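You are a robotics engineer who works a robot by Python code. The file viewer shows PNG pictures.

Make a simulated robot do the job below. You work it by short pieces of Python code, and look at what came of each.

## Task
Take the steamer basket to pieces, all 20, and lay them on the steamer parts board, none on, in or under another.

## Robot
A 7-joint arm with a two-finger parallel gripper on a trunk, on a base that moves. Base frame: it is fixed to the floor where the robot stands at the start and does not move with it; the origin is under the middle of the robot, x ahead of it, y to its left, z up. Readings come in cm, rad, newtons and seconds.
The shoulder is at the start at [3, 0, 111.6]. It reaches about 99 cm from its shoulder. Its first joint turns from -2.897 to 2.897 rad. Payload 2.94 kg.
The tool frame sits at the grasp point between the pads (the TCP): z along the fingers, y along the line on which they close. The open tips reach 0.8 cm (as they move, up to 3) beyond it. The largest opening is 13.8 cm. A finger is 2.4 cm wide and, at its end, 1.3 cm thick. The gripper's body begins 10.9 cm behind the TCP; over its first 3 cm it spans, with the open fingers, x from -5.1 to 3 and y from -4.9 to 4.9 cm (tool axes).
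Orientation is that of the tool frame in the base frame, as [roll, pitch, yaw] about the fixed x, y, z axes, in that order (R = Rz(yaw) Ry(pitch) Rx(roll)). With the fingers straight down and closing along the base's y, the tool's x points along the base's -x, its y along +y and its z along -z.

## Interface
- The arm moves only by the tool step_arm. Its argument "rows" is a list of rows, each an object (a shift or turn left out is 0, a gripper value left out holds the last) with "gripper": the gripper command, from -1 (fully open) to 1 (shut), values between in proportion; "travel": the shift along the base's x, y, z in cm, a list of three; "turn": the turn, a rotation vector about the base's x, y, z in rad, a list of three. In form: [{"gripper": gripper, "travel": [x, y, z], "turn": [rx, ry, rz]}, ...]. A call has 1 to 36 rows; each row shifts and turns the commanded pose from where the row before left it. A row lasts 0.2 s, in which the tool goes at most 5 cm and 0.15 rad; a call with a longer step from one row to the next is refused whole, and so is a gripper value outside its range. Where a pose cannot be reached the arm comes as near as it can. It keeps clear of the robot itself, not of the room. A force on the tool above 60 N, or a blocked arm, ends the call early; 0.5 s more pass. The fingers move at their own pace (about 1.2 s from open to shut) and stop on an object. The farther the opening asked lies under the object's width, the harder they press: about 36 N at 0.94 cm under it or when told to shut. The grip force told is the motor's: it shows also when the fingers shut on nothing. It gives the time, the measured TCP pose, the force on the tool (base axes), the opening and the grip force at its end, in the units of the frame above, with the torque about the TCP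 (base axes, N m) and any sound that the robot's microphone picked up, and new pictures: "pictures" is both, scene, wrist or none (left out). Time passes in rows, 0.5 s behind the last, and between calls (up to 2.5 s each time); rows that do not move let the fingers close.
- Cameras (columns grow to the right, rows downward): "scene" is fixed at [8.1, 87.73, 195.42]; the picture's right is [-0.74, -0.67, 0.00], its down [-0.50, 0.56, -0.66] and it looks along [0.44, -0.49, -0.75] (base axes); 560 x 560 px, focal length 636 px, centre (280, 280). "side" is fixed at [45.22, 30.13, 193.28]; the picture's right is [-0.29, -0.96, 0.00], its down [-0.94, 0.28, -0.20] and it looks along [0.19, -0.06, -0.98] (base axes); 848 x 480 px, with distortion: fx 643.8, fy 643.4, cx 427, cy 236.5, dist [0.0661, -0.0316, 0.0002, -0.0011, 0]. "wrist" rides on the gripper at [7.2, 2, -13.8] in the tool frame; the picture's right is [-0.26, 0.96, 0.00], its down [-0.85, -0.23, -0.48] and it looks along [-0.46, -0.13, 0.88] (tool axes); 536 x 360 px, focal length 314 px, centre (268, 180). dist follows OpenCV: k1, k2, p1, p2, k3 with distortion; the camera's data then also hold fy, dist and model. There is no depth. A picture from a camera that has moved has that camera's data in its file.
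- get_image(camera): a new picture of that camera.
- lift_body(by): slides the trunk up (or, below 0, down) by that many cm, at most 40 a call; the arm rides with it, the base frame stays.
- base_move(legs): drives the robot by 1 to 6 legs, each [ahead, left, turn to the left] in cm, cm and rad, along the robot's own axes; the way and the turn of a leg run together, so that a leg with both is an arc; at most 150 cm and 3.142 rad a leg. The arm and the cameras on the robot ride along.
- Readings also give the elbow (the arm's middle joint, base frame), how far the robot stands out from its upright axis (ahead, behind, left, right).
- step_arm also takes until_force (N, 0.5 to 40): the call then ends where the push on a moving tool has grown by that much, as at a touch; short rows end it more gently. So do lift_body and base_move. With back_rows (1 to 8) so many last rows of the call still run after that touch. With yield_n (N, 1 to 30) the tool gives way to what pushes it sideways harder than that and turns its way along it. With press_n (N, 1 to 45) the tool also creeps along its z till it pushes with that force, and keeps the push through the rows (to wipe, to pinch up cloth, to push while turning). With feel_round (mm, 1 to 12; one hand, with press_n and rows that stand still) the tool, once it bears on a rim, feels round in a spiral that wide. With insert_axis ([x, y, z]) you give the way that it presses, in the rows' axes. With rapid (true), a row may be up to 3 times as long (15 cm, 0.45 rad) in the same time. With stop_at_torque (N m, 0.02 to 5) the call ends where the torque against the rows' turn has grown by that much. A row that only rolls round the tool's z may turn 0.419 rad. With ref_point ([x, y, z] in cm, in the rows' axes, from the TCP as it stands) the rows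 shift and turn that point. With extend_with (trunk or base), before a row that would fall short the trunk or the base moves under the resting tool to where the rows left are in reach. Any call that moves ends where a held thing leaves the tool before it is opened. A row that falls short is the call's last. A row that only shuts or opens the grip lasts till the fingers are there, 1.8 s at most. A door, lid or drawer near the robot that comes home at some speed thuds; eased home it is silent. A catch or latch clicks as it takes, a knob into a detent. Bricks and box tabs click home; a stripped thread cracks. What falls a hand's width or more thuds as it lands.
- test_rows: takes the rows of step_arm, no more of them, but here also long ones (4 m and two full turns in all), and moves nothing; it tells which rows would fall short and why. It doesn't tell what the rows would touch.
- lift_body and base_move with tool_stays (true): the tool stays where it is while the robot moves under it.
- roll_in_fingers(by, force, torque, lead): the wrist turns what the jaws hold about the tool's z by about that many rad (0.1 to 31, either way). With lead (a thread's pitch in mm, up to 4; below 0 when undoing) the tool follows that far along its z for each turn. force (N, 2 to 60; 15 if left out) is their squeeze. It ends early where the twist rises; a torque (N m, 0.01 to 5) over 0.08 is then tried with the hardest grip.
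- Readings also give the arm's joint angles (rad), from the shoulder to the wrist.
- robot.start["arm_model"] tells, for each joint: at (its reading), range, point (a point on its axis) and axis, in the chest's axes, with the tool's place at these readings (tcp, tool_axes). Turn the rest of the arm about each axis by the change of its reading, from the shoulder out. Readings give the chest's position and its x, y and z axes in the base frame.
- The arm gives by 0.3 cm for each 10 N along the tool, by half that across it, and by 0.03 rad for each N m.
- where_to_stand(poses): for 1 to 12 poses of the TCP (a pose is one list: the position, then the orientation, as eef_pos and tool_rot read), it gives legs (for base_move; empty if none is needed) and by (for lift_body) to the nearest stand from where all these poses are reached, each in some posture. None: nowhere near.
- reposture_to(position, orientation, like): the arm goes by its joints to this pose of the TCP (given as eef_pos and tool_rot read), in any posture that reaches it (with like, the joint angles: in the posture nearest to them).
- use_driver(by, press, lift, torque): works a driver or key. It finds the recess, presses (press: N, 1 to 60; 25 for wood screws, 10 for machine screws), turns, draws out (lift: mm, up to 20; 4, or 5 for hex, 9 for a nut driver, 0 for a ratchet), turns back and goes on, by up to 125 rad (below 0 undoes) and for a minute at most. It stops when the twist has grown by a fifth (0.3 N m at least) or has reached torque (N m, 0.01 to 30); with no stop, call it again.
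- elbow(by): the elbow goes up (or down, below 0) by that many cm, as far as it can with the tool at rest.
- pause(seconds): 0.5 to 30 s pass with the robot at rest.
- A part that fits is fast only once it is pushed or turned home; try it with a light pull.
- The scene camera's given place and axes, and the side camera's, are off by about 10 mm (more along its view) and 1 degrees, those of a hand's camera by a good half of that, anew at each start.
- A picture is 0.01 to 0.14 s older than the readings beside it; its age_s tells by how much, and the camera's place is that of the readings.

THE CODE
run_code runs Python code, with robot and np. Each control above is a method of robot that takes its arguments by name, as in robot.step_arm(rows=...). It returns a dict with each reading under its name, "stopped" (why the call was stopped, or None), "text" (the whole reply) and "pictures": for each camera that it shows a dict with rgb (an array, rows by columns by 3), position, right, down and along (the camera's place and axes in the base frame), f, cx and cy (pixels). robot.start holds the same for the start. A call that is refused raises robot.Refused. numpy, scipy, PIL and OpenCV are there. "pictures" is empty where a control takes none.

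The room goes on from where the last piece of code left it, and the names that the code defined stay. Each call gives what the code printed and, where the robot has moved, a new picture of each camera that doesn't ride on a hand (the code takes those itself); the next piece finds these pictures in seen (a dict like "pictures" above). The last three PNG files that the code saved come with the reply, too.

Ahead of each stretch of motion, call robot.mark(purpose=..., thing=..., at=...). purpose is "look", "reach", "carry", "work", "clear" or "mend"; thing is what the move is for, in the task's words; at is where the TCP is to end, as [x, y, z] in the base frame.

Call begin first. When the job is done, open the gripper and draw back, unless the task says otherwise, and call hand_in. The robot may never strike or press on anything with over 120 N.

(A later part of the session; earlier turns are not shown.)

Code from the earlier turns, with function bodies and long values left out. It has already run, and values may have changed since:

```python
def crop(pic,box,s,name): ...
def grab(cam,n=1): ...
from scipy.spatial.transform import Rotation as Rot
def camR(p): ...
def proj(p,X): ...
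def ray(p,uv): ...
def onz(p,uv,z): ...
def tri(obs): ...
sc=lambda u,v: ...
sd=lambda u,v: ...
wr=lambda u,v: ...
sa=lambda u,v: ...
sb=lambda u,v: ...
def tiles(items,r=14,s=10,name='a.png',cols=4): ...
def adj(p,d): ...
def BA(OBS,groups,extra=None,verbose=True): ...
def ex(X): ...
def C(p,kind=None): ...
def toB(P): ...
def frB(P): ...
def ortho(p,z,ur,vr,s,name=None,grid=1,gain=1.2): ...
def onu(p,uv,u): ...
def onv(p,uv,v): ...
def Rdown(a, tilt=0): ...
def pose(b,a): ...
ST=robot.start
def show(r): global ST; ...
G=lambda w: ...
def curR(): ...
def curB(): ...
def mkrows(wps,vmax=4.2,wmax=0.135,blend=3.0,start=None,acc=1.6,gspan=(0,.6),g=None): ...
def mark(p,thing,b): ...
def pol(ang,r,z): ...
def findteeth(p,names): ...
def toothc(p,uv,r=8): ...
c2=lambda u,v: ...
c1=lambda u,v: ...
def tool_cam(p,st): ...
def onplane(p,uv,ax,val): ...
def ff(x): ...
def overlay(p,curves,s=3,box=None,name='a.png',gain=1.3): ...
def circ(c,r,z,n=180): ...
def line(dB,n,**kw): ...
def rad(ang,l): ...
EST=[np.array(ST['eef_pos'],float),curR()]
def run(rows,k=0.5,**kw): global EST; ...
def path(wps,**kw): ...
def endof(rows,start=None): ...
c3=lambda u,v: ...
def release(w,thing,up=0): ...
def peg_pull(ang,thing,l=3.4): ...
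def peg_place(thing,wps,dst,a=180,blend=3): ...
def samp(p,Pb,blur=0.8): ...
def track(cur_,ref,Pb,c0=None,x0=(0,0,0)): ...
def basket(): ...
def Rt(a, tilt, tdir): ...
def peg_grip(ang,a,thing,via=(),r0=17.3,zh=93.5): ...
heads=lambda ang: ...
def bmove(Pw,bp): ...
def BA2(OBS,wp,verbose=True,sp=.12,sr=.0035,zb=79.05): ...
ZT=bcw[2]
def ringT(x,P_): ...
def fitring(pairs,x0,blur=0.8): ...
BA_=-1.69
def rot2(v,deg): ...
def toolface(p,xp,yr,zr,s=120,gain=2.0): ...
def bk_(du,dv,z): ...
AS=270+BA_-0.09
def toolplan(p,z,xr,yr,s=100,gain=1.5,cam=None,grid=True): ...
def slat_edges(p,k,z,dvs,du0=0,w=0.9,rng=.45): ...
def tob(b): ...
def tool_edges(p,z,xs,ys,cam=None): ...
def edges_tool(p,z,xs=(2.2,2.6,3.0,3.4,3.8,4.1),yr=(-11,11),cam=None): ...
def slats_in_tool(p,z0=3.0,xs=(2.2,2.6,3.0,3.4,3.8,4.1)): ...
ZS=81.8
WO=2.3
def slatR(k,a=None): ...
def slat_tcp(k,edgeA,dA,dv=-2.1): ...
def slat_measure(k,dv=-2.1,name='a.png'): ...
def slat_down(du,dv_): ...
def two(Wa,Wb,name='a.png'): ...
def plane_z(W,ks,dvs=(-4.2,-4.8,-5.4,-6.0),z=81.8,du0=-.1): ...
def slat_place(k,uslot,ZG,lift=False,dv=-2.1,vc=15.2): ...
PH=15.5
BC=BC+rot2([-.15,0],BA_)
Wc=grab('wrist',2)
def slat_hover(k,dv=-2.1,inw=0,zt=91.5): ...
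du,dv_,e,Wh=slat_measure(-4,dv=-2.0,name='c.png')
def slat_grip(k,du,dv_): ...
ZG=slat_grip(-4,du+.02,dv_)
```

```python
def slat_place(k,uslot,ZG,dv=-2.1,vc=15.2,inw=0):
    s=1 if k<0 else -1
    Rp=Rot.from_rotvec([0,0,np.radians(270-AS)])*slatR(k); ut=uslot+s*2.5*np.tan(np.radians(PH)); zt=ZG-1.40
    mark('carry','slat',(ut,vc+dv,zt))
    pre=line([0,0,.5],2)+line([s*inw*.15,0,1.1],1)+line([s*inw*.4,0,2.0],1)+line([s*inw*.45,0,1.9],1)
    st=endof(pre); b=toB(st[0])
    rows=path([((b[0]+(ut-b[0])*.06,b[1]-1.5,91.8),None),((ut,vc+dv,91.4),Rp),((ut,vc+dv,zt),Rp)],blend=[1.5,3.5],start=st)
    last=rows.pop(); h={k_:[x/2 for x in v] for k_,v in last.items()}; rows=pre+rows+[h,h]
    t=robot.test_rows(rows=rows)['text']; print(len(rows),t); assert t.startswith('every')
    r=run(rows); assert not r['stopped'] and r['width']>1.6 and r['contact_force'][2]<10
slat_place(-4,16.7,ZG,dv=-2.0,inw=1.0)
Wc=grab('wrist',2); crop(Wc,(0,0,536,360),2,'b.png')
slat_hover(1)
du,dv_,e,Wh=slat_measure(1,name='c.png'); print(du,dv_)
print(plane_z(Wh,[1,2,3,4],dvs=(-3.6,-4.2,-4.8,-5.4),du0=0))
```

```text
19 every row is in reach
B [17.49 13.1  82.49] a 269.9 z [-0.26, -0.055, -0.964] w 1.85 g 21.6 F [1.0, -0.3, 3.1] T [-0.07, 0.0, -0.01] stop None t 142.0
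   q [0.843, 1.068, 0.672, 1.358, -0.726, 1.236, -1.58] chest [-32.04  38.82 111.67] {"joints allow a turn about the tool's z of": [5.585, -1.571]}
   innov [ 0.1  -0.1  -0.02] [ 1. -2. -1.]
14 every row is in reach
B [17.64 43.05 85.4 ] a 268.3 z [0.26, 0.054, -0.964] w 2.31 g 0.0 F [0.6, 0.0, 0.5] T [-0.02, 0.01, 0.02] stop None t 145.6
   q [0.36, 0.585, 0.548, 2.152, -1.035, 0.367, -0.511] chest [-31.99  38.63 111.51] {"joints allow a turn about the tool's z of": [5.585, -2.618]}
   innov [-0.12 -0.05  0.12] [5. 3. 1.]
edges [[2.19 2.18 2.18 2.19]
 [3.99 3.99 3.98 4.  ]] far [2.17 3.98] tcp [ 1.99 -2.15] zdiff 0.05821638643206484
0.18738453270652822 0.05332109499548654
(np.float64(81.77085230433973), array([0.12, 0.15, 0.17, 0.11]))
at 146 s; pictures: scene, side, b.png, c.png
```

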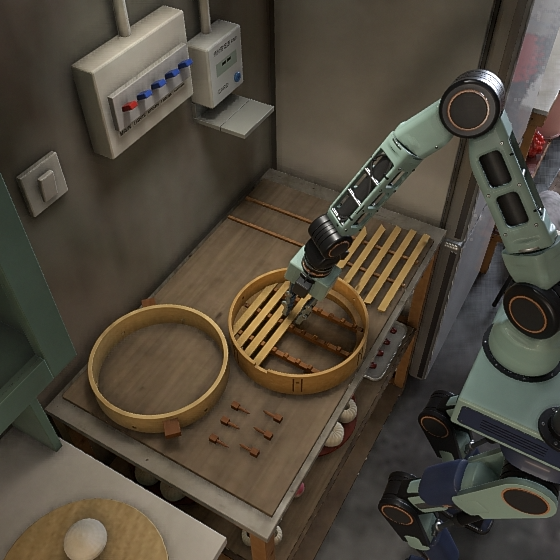

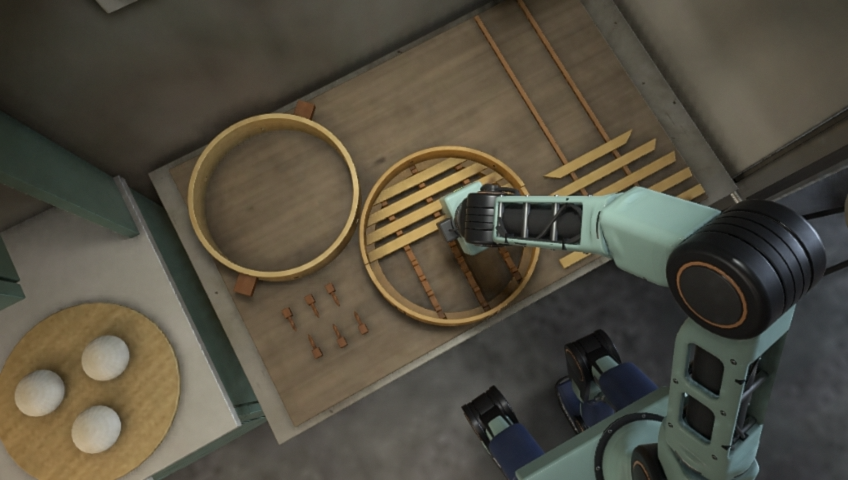

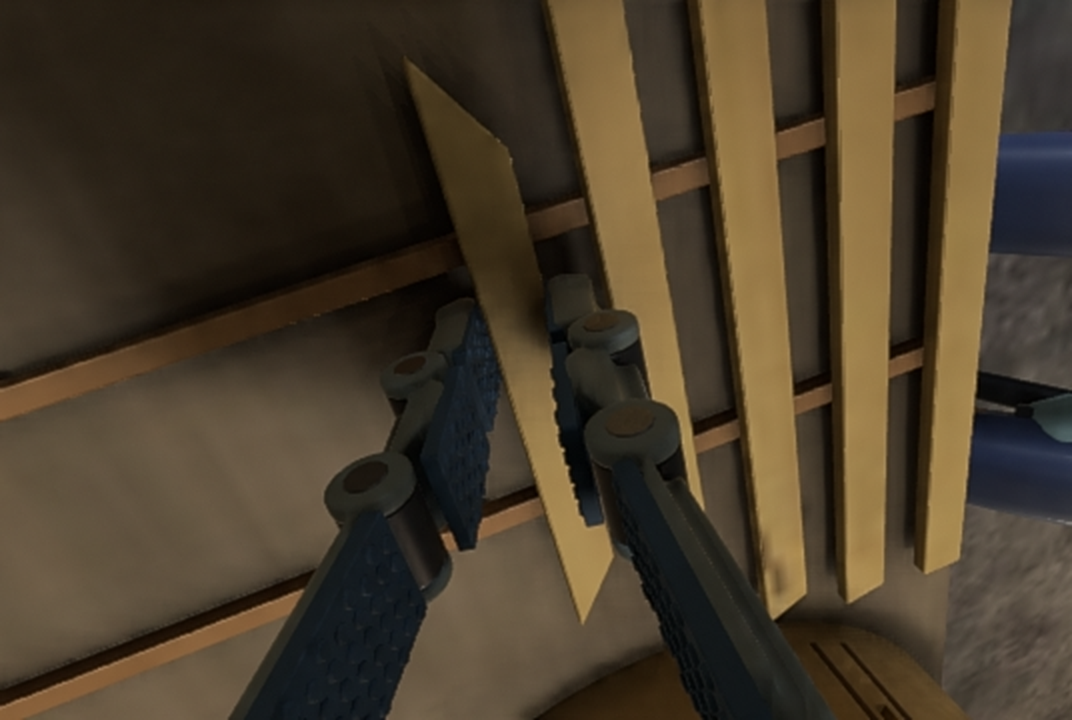

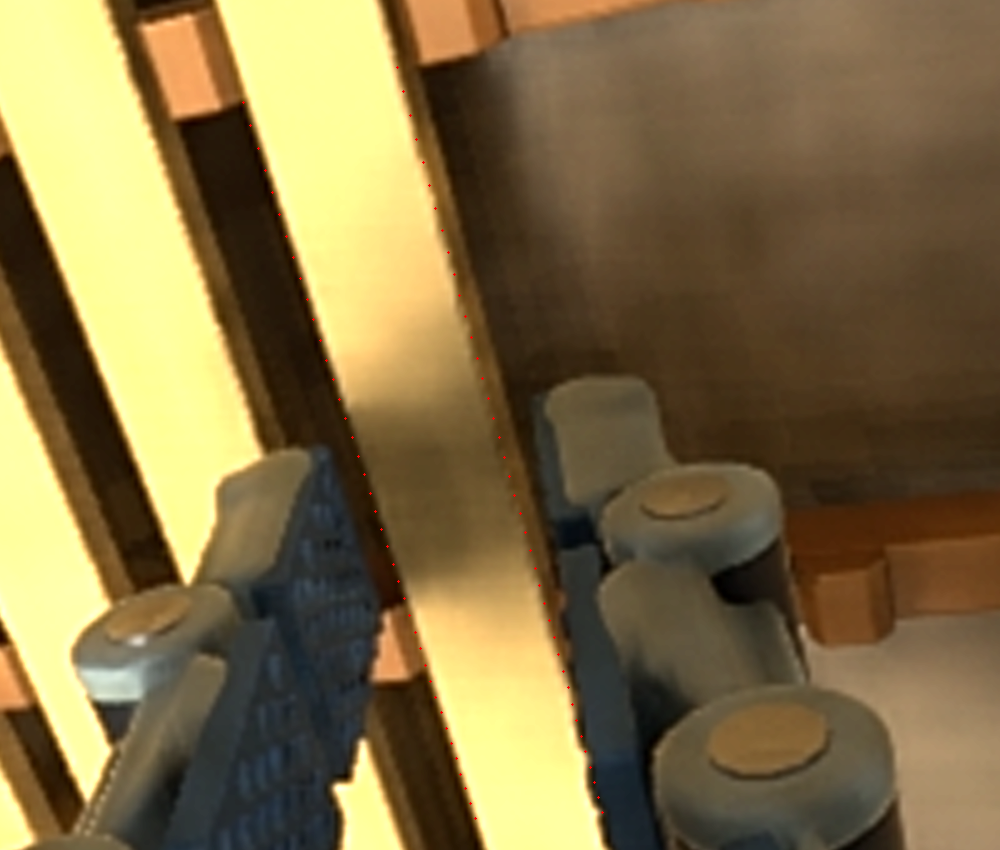

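```python
ZG=slat_grip(1,du+.02,dv_); print(ZG)
Wb=grab('wrist',3); z,c=plane_z(Wb,[2,3,4],dvs=(-3.6,-4.2,-4.8,-5.4),du0=0.1); print(z,c,'dA',2.97*np.cos(np.radians(PH))-.93*np.sin(np.radians(PH))-(curB()[2]-z))
```

```text
B [17.89 43.07 84.11] a 268.3 z [0.26, 0.054, -0.964] w 2.31 g 0.0 F [0.5, 0.9, -0.3] T [0.02, 0.01, -0.02] stop None t 147.5
   q [0.311, 0.611, 0.492, 2.149, -1.087, 0.333, -0.454] chest [-32.    38.63 111.51] {"joints allow a turn about the tool's z of": [5.585, -2.793]}
   innov [ 0.01 -0.04  0.12] [2. 1. 1.]
B [17.98 43.17 84.01] a 268.3 z [0.262, 0.054, -0.964] w 1.85 g 21.5 F [2.0, 0.1, 1.0] T [0.05, -0.05, -0.01] stop None t 148.3
   q [0.311, 0.611, 0.49, 2.149, -1.089, 0.332, -0.452] chest [-31.97  38.64 111.51] {'mean force': [1.51, 0.04, 0.6], "joints allow a turn about the tool's z of": [5.585, -2.793]}
   innov [ 0.1   0.08 -0.04] [ 2. -1.  0.]
84.03862426474878
81.82415637549443 [-0.08 -0.07 -0.09] dA 0.42760713177125176
at 148 s; pictures: scene, side, a.png
```

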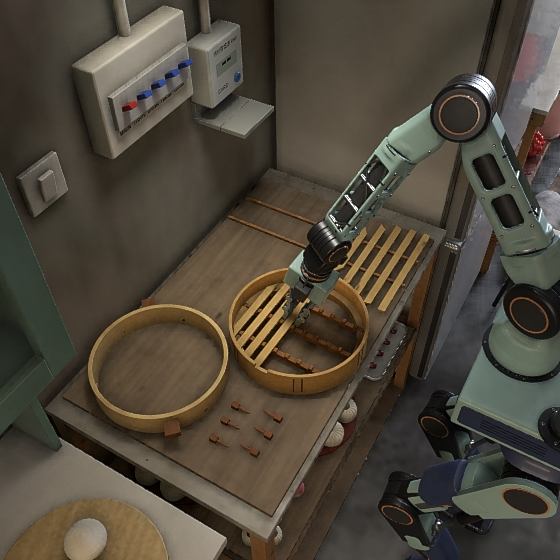

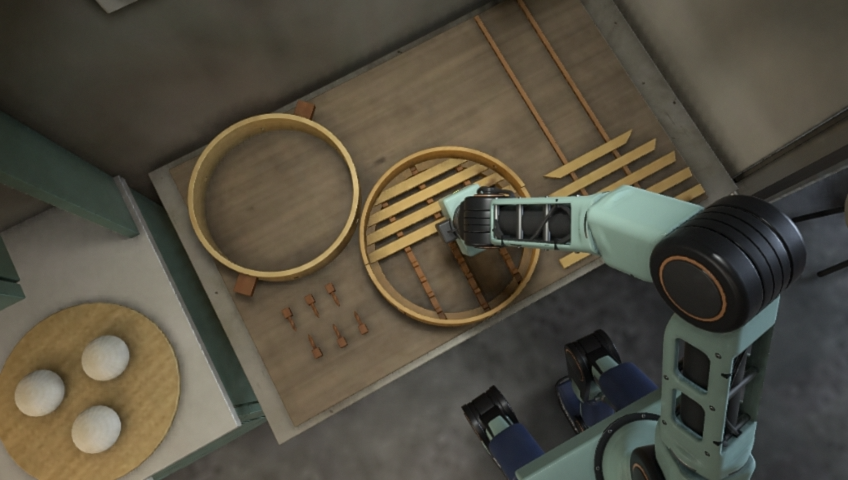

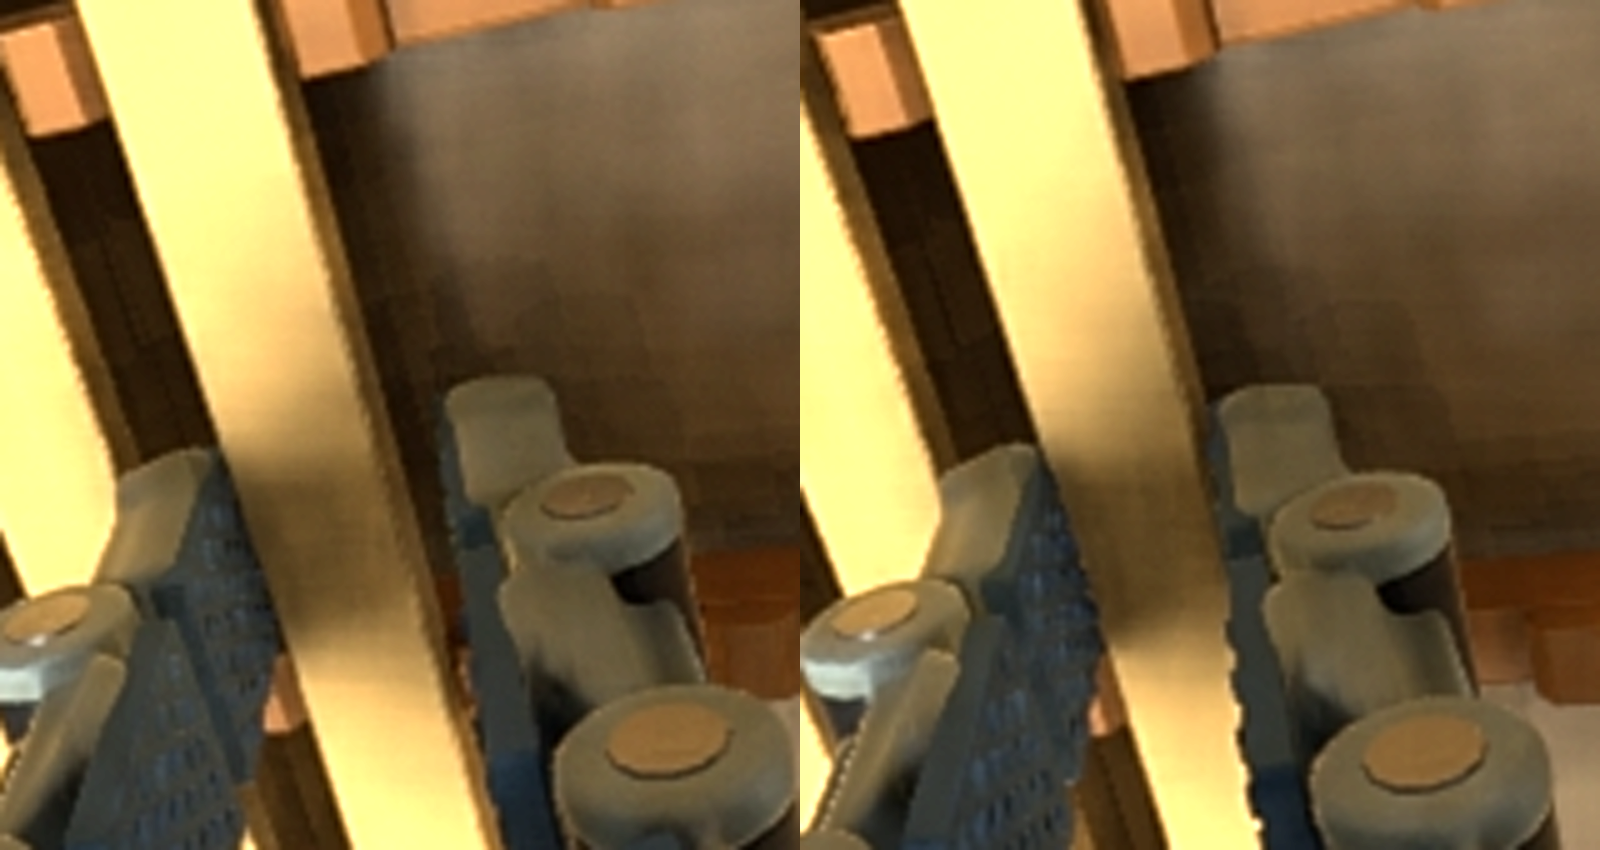

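```python
def slat_place(k,uslot,ZG,dv=-2.1,vc=15.2,inw=0,relief=0):
    s=1 if k<0 else -1
    Rp=Rot.from_rotvec([0,0,np.radians(270-AS)])*slatR(k); ut=uslot+s*2.5*np.tan(np.radians(PH)); zt=ZG-1.38
    mark('carry','slat',(ut,vc+dv,zt))
    pre=line([-s*relief,0,.12],1)+line([0,0,.45],1)+line([s*inw*.15,0,1.05],1)+line([s*inw*.4,0,2.0],1)+line([s*inw*.45,0,1.9],1)
    st=endof(pre); b=toB(st[0])
    rows=path([((b[0]+(ut-b[0])*.06,b[1]-1.5,91.8),None),((ut,vc+dv,91.4),Rp),((ut,vc+dv,zt),Rp)],blend=[1.5,3.5],start=st)
    last=rows.pop(); h={k_:[x/2 for x in v] for k_,v in last.items()}; rows=pre+rows+[h,h]
    t=robot.test_rows(rows=rows)['text']; print(len(rows),t); assert t.startswith('every')
    r=run(rows); assert not r['stopped'] and r['width']>1.6 and r['contact_force'][2]<10
slat_place(1,31.5,ZG,relief=.1)
Wc=grab('wrist',2); crop(Wc,(0,0,536,360),2,'b.png')
slat_hover(2)
du,dv_,e,Wh=slat_measure(2,name='c.png'); print(du,dv_)
print(plane_z(Wh,[2,3,4],dvs=(-3.6,-4.2,-4.8,-5.4),du0=0))
```

```text
19 every row is in reach
B [30.84 13.15 82.5 ] a 270.3 z [0.264, 0.063, -0.963] w 1.85 g 21.3 F [0.1, 1.0, 1.4] T [0.13, 0.02, 0.01] stop None t 152.5
   q [0.901, 1.07, 0.738, 1.41, -0.805, 0.696, -1.534] chest [-32.    38.64 111.47] {"joints allow a turn about the tool's z of": [5.585, -1.571]}
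   innov [ 0.03  0.05 -0.16] [ 5. -3.  5.]
14 every row is in reach
B [20.57 43.12 85.46] a 268.3 z [0.261, 0.045, -0.964] w 2.32 g 0.1 F [0.6, -0.1, 0.0] T [-0.04, 0.0, -0.03] stop None t 156.2
   q [0.365, 0.644, 0.571, 2.051, -0.995, 0.431, -0.579] chest [-32.    38.63 111.53] {"joints allow a turn about the tool's z of": [5.411, -2.618]}
   innov [-0.18  0.11  0.18] [-4.  2.  2.]
edges [[5.11 5.08 5.09 5.09]
 [6.94 6.94 6.93 6.92]] far [5.05 6.91] tcp [ 4.91 -2.  ] zdiff 0.08821638643205176
0.19821515470393347 -0.09975447483138433
(np.float64(82.03855155229128), array([-0.09, -0.08, -0.11]))
at 156 s; pictures: scene, side, b.png, c.png
```

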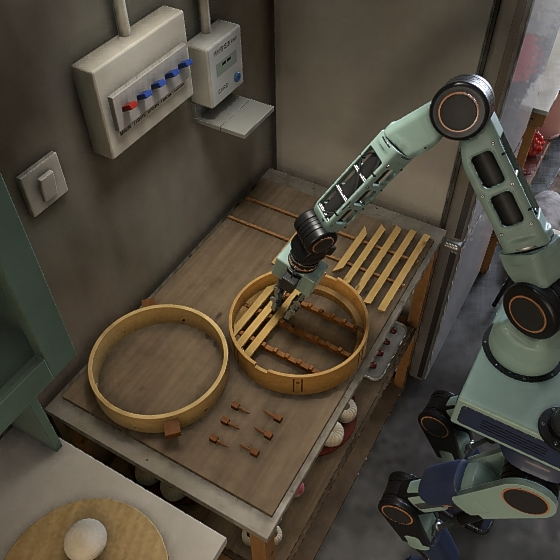

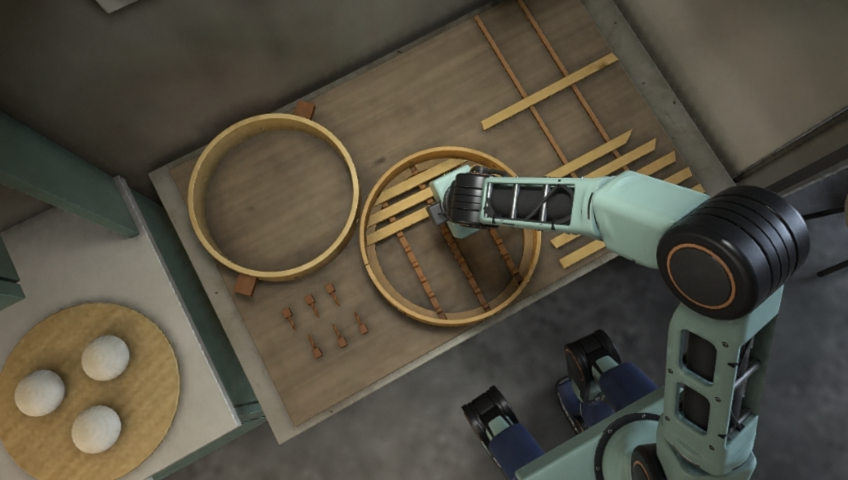

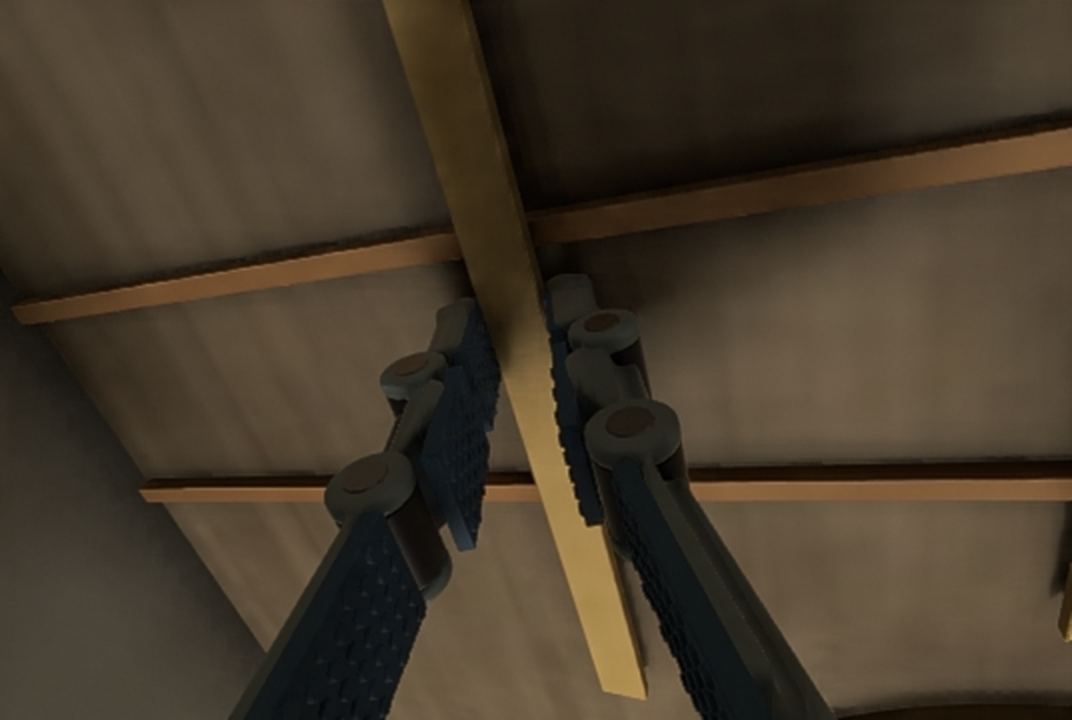

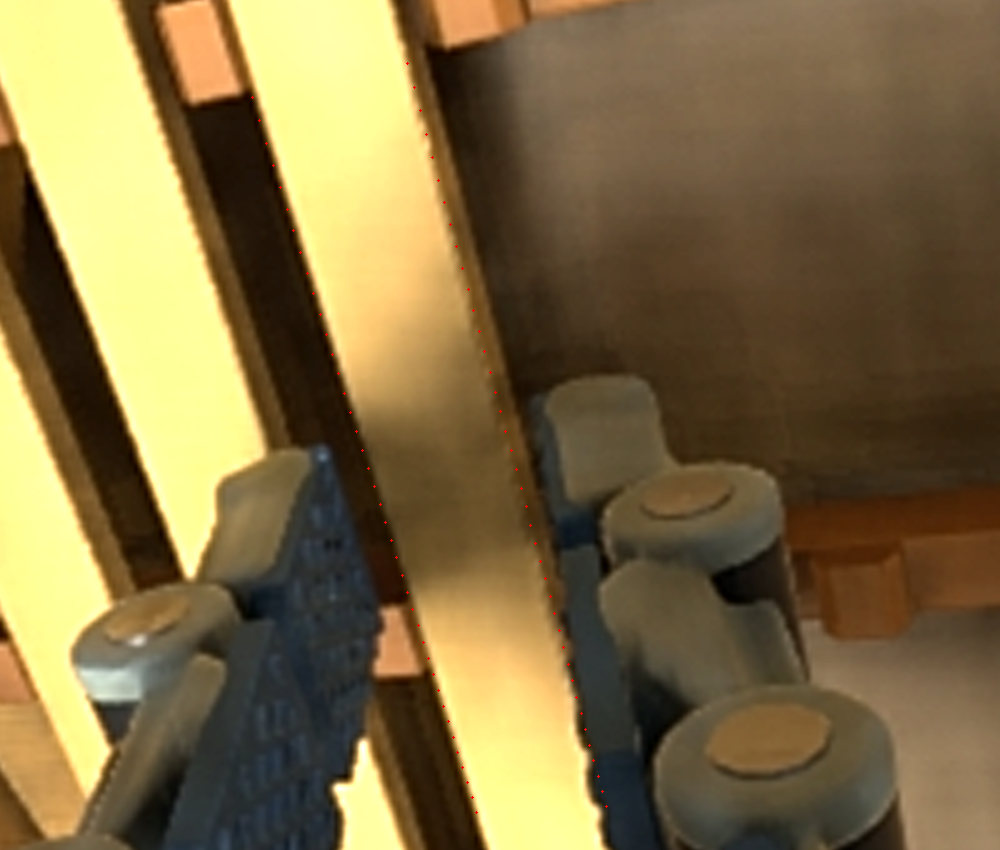

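```python
ZG=slat_grip(2,.17,dv_); print(ZG)
assert ST['width']>1.75 and ST['grip_force']>15 and ZG<84.25
slat_place(2,27.8,ZG,relief=.06)
Wc=grab('wrist',2); crop(Wc,(0,0,536,360),2,'b.png')
BC=BC+rot2([.1,0],BA_)
slat_hover(3)
du,dv_,e,Wh=slat_measure(3,name='c.png'); print(du,dv_)
print(plane_z(Wh,[3,4],dvs=(-3.6,-4.2,-4.8,-5.4),du0=0))
```

```text
B [20.82 42.87 84.15] a 268.0 z [0.26, 0.043, -0.965] w 2.32 g 0.0 F [0.7, -0.2, -0.6] T [0.0, 0.02, -0.01] stop None t 157.9
   q [0.333, 0.67, 0.529, 2.044, -1.031, 0.405, -0.539] chest [-31.99  38.63 111.53] {"joints allow a turn about the tool's z of": [5.411, -2.618]}
   innov [ 0.02 -0.12  0.13] [-2.  2. -5.]
B [20.84 42.88 84.15] a 267.9 z [0.26, 0.043, -0.965] w 1.86 g 21.1 F [1.3, -0.1, 0.4] T [0.01, 0.0, -0.01] stop None t 158.5
   q [0.333, 0.67, 0.529, 2.044, -1.031, 0.405, -0.539] chest [-31.98  38.64 111.53] {'mean force': [0.21, -0.2, 0.09], "joints allow a turn about the tool's z of": [5.411, -2.618]}
   innov [ 0.03 -0.06  0.06] [-1.  1. -3.]
84.10512426474878
18 every row is in reach
B [27.16 13.   82.69] a 269.8 z [0.269, 0.055, -0.962] w 1.86 g 21.0 F [1.3, -0.2, 2.1] T [0.05, -0.01, -0.01] stop None t 162.4
   q [0.956, 0.995, 0.716, 1.562, -0.815, 0.614, -1.501] chest [-32.02  38.65 111.47] {"joints allow a turn about the tool's z of": [5.76, -1.745]}
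   innov [ 0.05 -0.1  -0.04] [-1. -8. -4.]
14 every row is in reach
B [23.77 42.96 84.99] a 268.4 z [0.261, 0.051, -0.964] w 2.3 g 0.0 F [0.2, -0.1, 0.1] T [0.01, 0.01, 0.02] stop None t 165.9
   q [0.365, 0.71, 0.576, 1.943, -0.951, 0.471, -0.661] chest [-31.99  38.63 111.51] {"joints allow a turn about the tool's z of": [5.411, -2.618]}
   innov [-0.08  0.04 -0.29] [2. 1. 3.]
edges [[7.76 7.98 7.98 7.97]
 [9.8  9.79 9.78 9.78]] far [7.93 9.74] tcp [ 8.02 -2.06] zdiff -0.14678361356793346
-0.05356057878067766 -0.038451958735581826
(np.float64(81.77392400645138), array([-0.17, -0.16]))
at 166 s; pictures: scene, side, a.png, b.png, c.png
```

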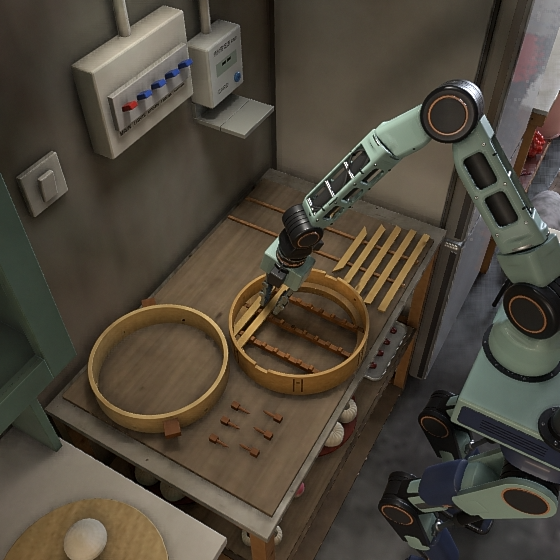

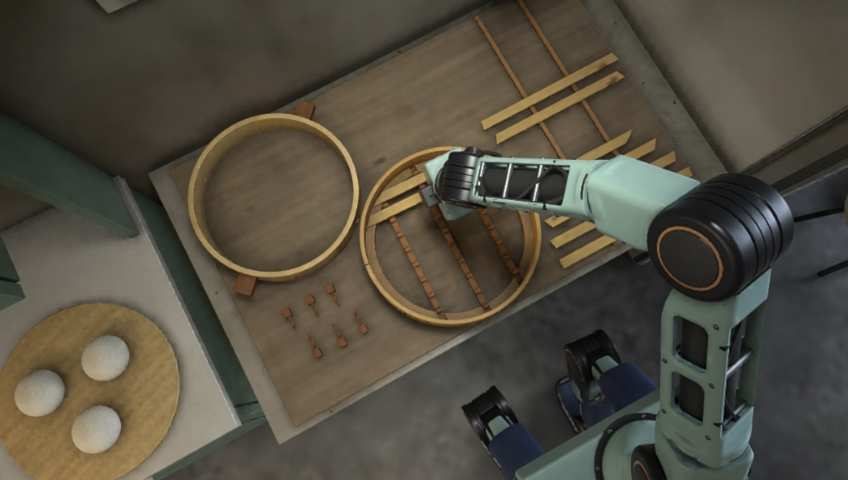

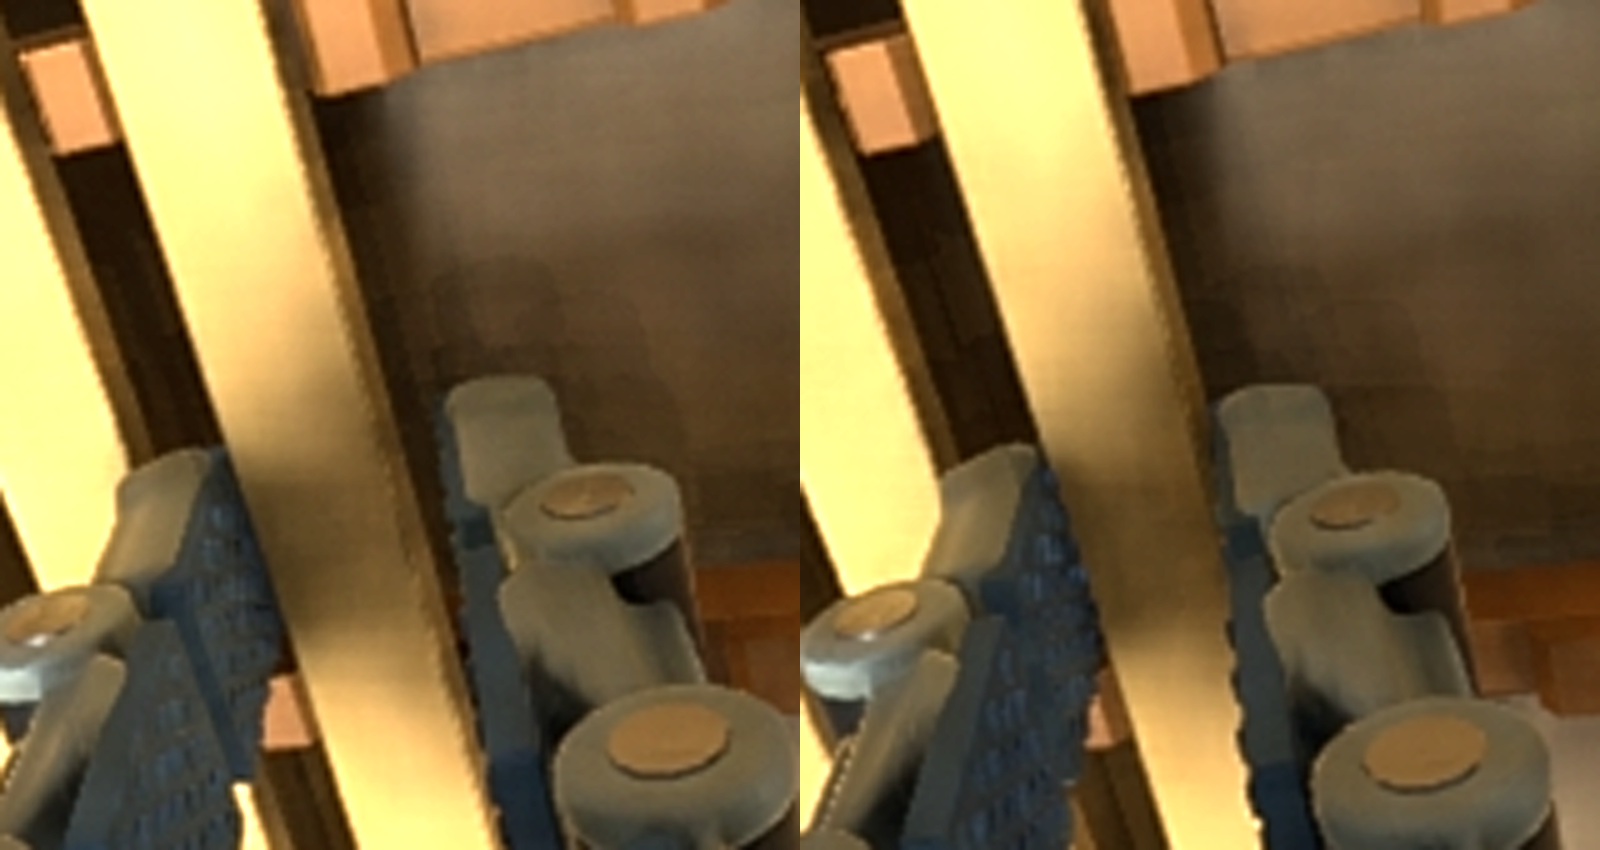

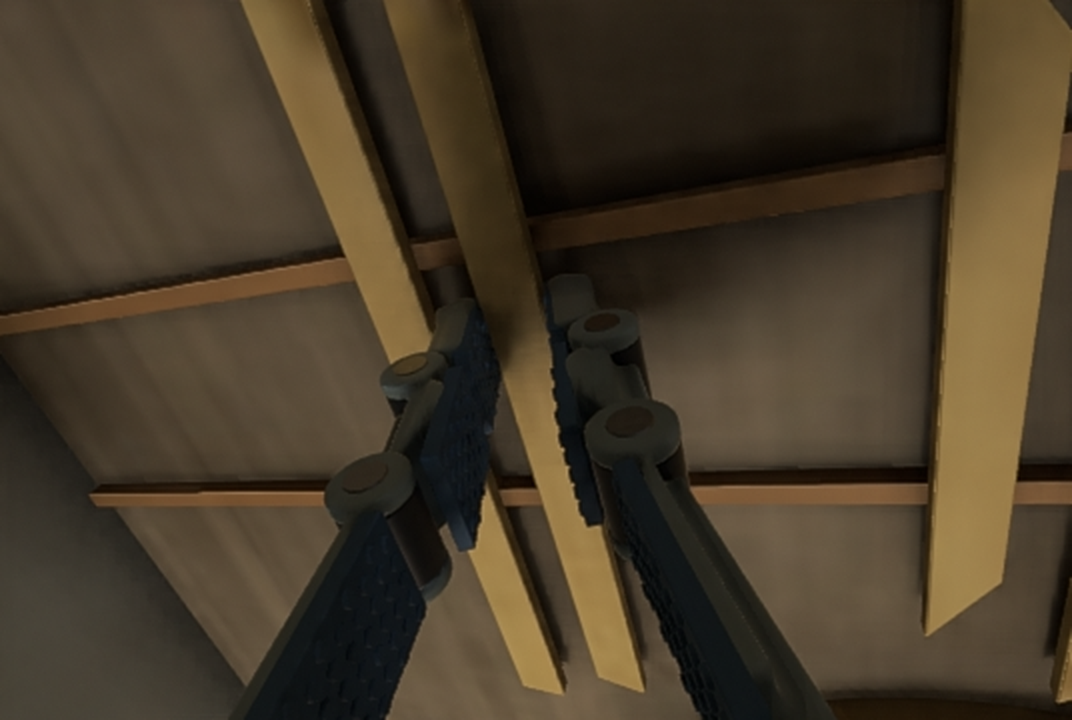

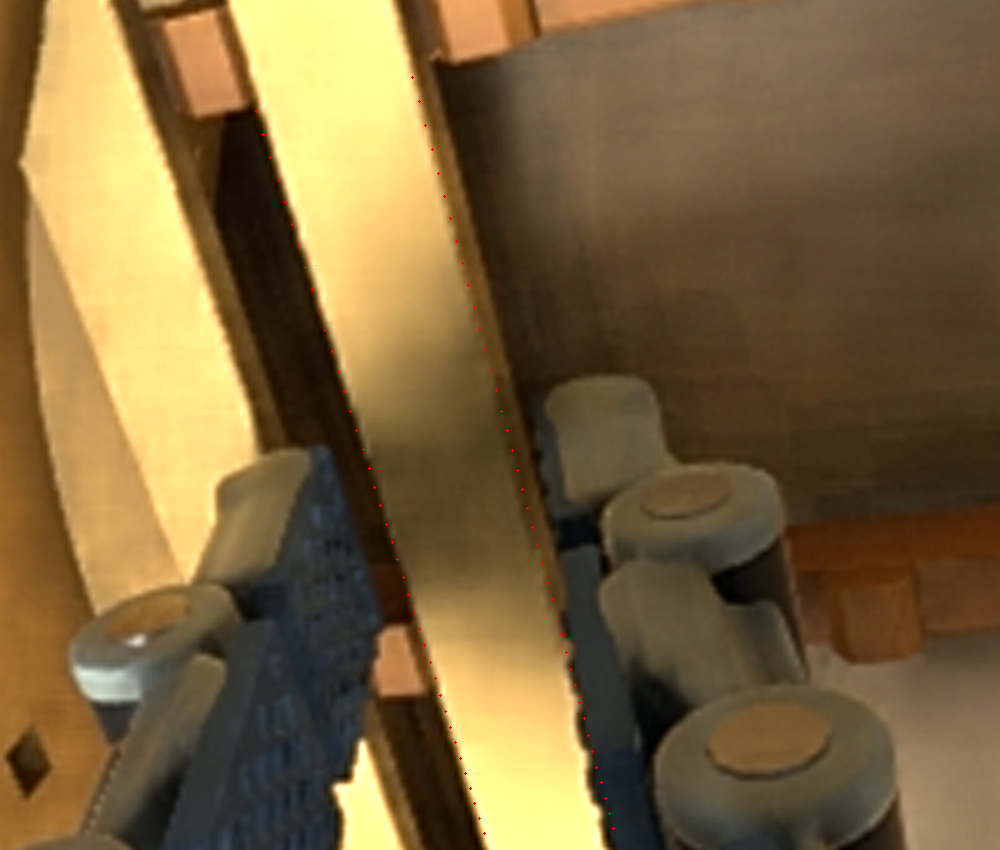

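```python
def slat_grip(k,du,dv_,dz=1.35):
    s=1 if k<0 else -1
    d=rot2([du,dv_*0.7],BA_)
    run(line([d[0],d[1],-0.35],1)+line([0,0,-(dz-.95)],1)+line([0,0,-0.6],5),until_force=2.5); st=ST['stopped']
    Wa=grab('wrist',2)
    run(([{'travel':[0,0,-0.09]}] if st else [])+[{'gripper':G(1.15)}],k=.3)
    Wb=grab('wrist',3); two(Wa,Wb)
    return toB(EST[0])[2]
ZG=slat_grip(3,-.07,dv_,1.17); print(ZG)
assert ST['width']>1.75 and ST['grip_force']>15 and ZG<84.25
slat_place(3,24.15,ZG+.03,relief=.05)
Wc=grab('wrist',2); crop(Wc,(0,0,536,360),2,'b.png')
BC=BC+rot2([-.08,0],BA_)
slat_hover(4,dv=-2.0,inw=.3,zt=92)
du,dv_,e,Wh=slat_measure(4,dv=-2.0,name='c.png'); print(du,dv_)
```

```text
B [23.69 42.9  83.94] a 268.4 z [0.261, 0.051, -0.964] w 2.3 g 0.0 F [-0.2, -0.5, -0.2] T [0.01, 0.0, -0.01] stop None t 167.5
   q [0.346, 0.726, 0.548, 1.941, -0.974, 0.45, -0.639] chest [-31.99  38.64 111.5 ] {"joints allow a turn about the tool's z of": [5.411, -2.618]}
   innov [-0.05 -0.02 -0.03] [1. 1. 2.]
B [23.73 42.89 83.95] a 268.4 z [0.262, 0.052, -0.964] w 1.85 g 20.8 F [3.3, -0.1, 0.0] T [0.02, -0.01, -0.04] stop None t 168.3
   q [0.342, 0.724, 0.545, 1.944, -0.979, 0.445, -0.632] chest [-31.98  38.63 111.5 ] {'mean force': [1.32, 0.16, 0.55], "joints allow a turn about the tool's z of": [5.411, -2.618]}
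   innov [ 0.02 -0.02 -0.  ] [ 1. -1.  1.]
83.95237426474877
18 every row is in reach
B [23.4  13.23 82.53] a 269.9 z [0.262, 0.056, -0.963] w 1.85 g 21.2 F [-0.2, -0.2, 0.2] T [0.01, -0.01, -0.03] stop None t 172.2
   q [1.025, 0.935, 0.717, 1.702, -0.841, 0.553, -1.475] chest [-31.99  38.63 111.53] {"joints allow a turn about the tool's z of": [5.934, -1.745]}
   innov [-0.05  0.13 -0.07] [-1. -1. -2.]
14 every row is in reach
B [26.52 42.92 85.18] a 268.2 z [0.26, 0.045, -0.964] w 2.3 g 0.0 F [-0.6, 1.2, -0.3] T [0.01, -0.01, -0.02] stop None t 175.7
   q [0.374, 0.768, 0.609, 1.838, -0.944, 0.541, -0.7] chest [-31.99  38.64 111.51] {"joints allow a turn about the tool's z of": [5.411, -2.443]}
   innov [ 0.05 -0.03 -0.1 ] [-3.  2.  0.]
edges [[10.76 10.75 10.99 10.99]
 [12.77 12.72 12.73 12.75]] far [10.96 12.76] tcp [10.85 -2.03] zdiff -0.051783613567934594
0.06480472297940842 0.028266959438343342
at 176 s; pictures: scene, side, a.png, b.png, c.png
```

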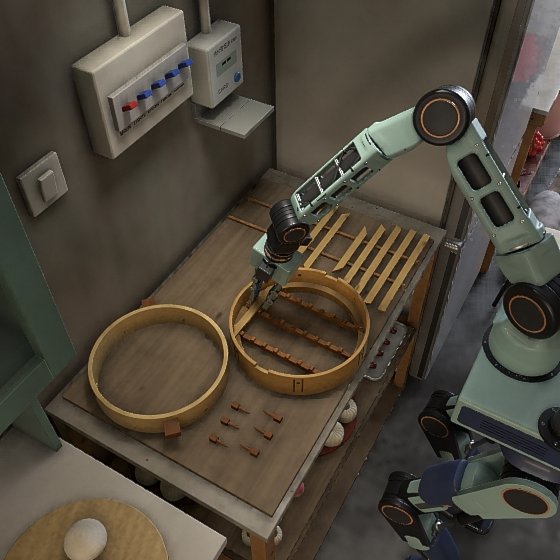

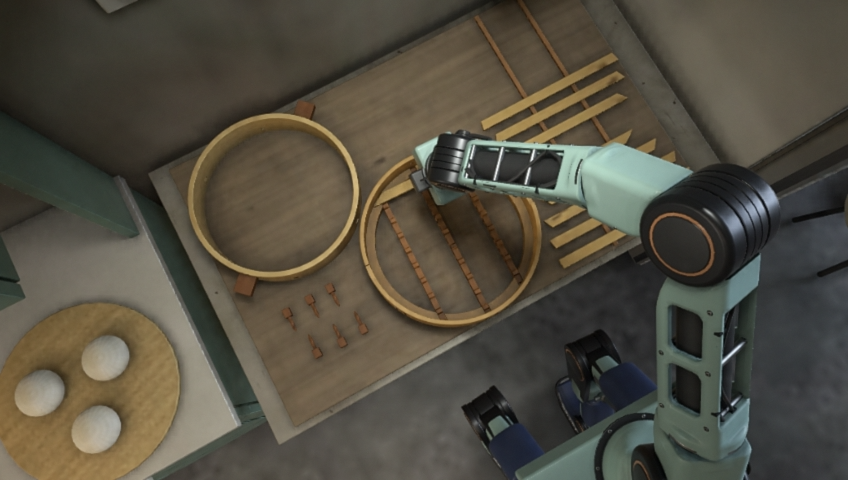

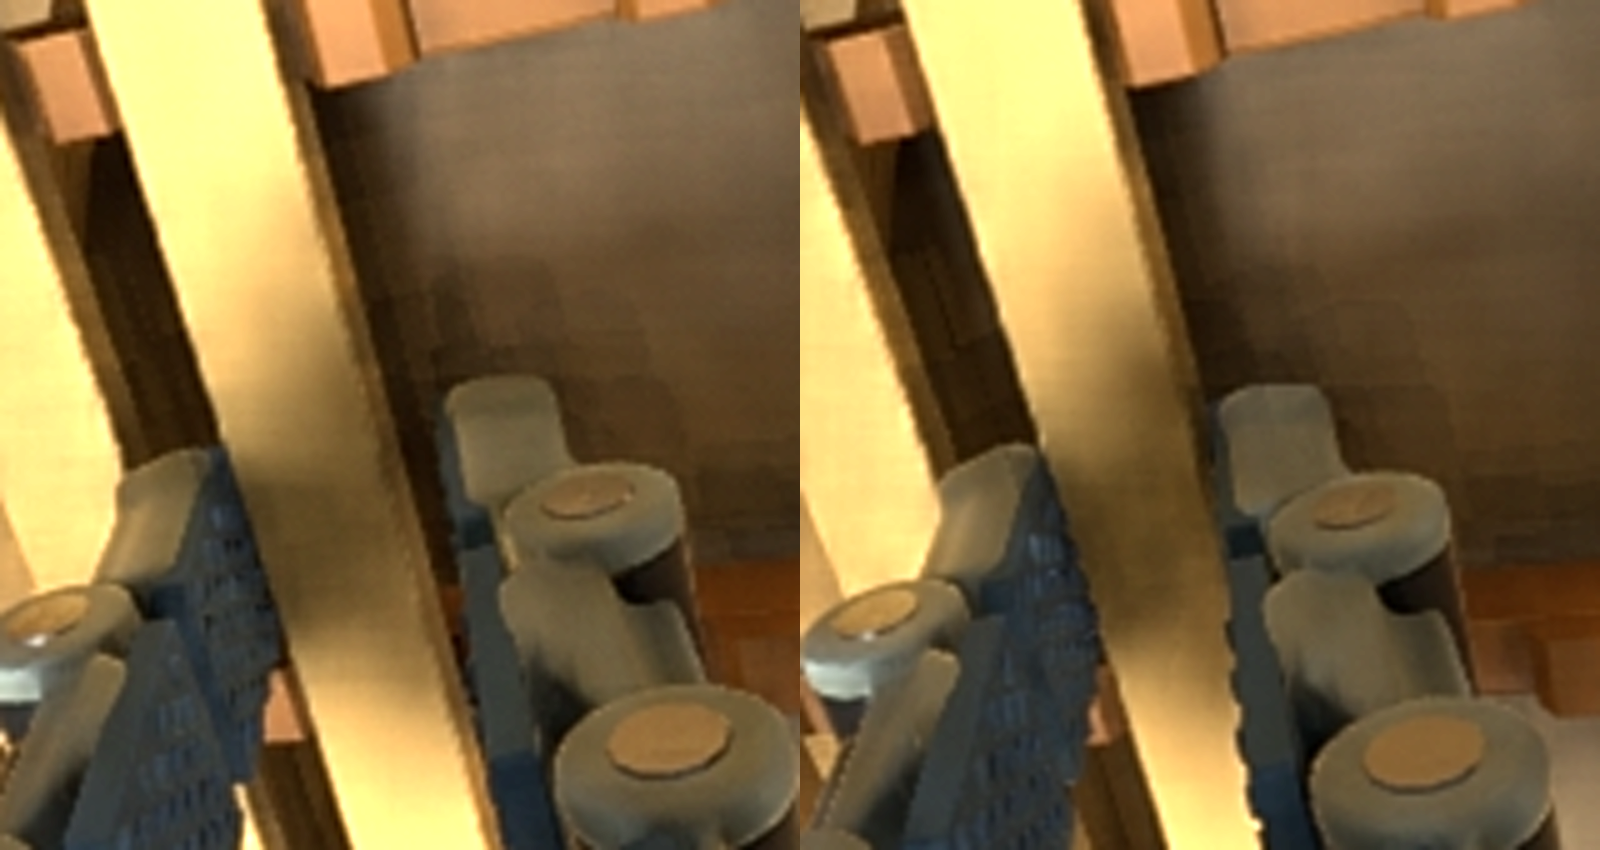

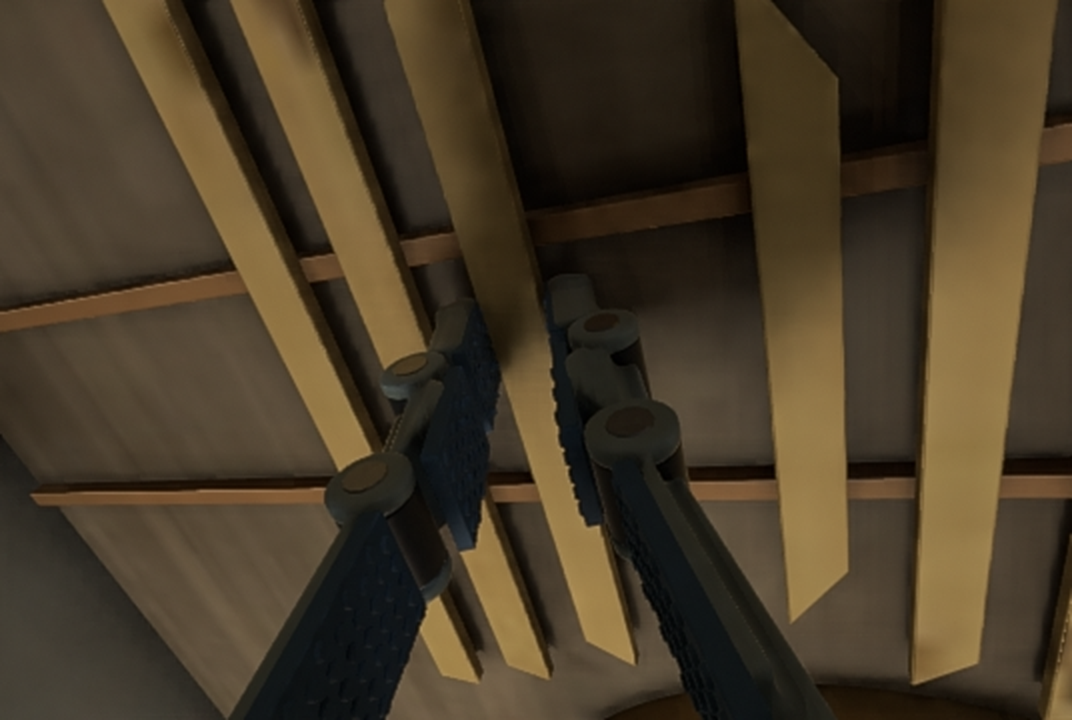

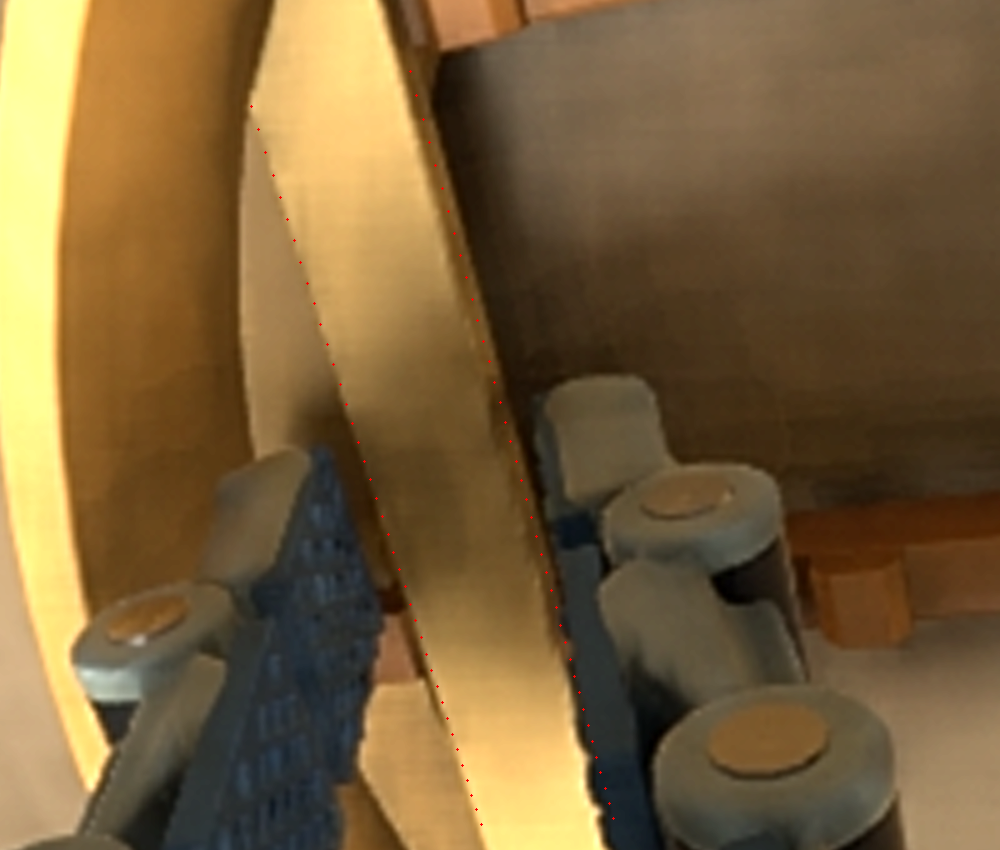

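```python
ZG=slat_grip(4,du+.04,dv_,1.27); print(ZG)
assert ST['width']>1.75 and ST['grip_force']>15 and ZG<84.25
slat_place(4,20.55,ZG+.02,dv=-2.0,inw=1.0,relief=.03)
Wc=grab('wrist',2); crop(Wc,(0,0,536,360),2,'b.png')
D1=grab('side',4); S1=grab('scene',4)
ortho(C(D1),ZT,(-2,34),(27,63),32,'c.png',2);
```

```text
B [26.68 42.86 84.06] a 268.1 z [0.261, 0.045, -0.964] w 2.3 g 0.0 F [0.6, 0.3, 0.0] T [-0.04, 0.02, 0.03] stop None t 177.5
   q [0.356, 0.791, 0.586, 1.829, -0.963, 0.522, -0.684] chest [-31.99  38.64 111.51] {"joints allow a turn about the tool's z of": [5.411, -2.443]}
   innov [ 0.08 -0.09  0.1 ] [-2.  1. -2.]
B [26.7  42.98 84.05] a 268.1 z [0.262, 0.045, -0.964] w 1.83 g 21.2 F [1.4, -0.3, 0.0] T [0.02, 0.01, -0.02] stop None t 178.1
   q [0.354, 0.791, 0.585, 1.831, -0.963, 0.522, -0.681] chest [-31.99  38.63 111.51] {'mean force': [0.48, 0.07, -0.09], "joints allow a turn about the tool's z of": [5.411, -2.443]}
   innov [0.06 0.08 0.04] [-1. -1. -1.]
84.02262426474879
18 every row is in reach
B [19.81 13.26 82.6 ] a 269.8 z [0.263, 0.057, -0.963] w 1.83 g 21.8 F [-0.8, 0.2, -1.1] T [0.01, 0.01, 0.01] stop None t 182.0
   q [1.086, 0.874, 0.71, 1.827, -0.859, 0.487, -1.456] chest [-31.99  38.63 111.48] {"joints allow a turn about the tool's z of": [6.109, -1.745]}
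   innov [-0.05  0.06 -0.06] [ 1. -2. -4.]
at 182 s; pictures: scene, side, a.png, b.png, c.png
```

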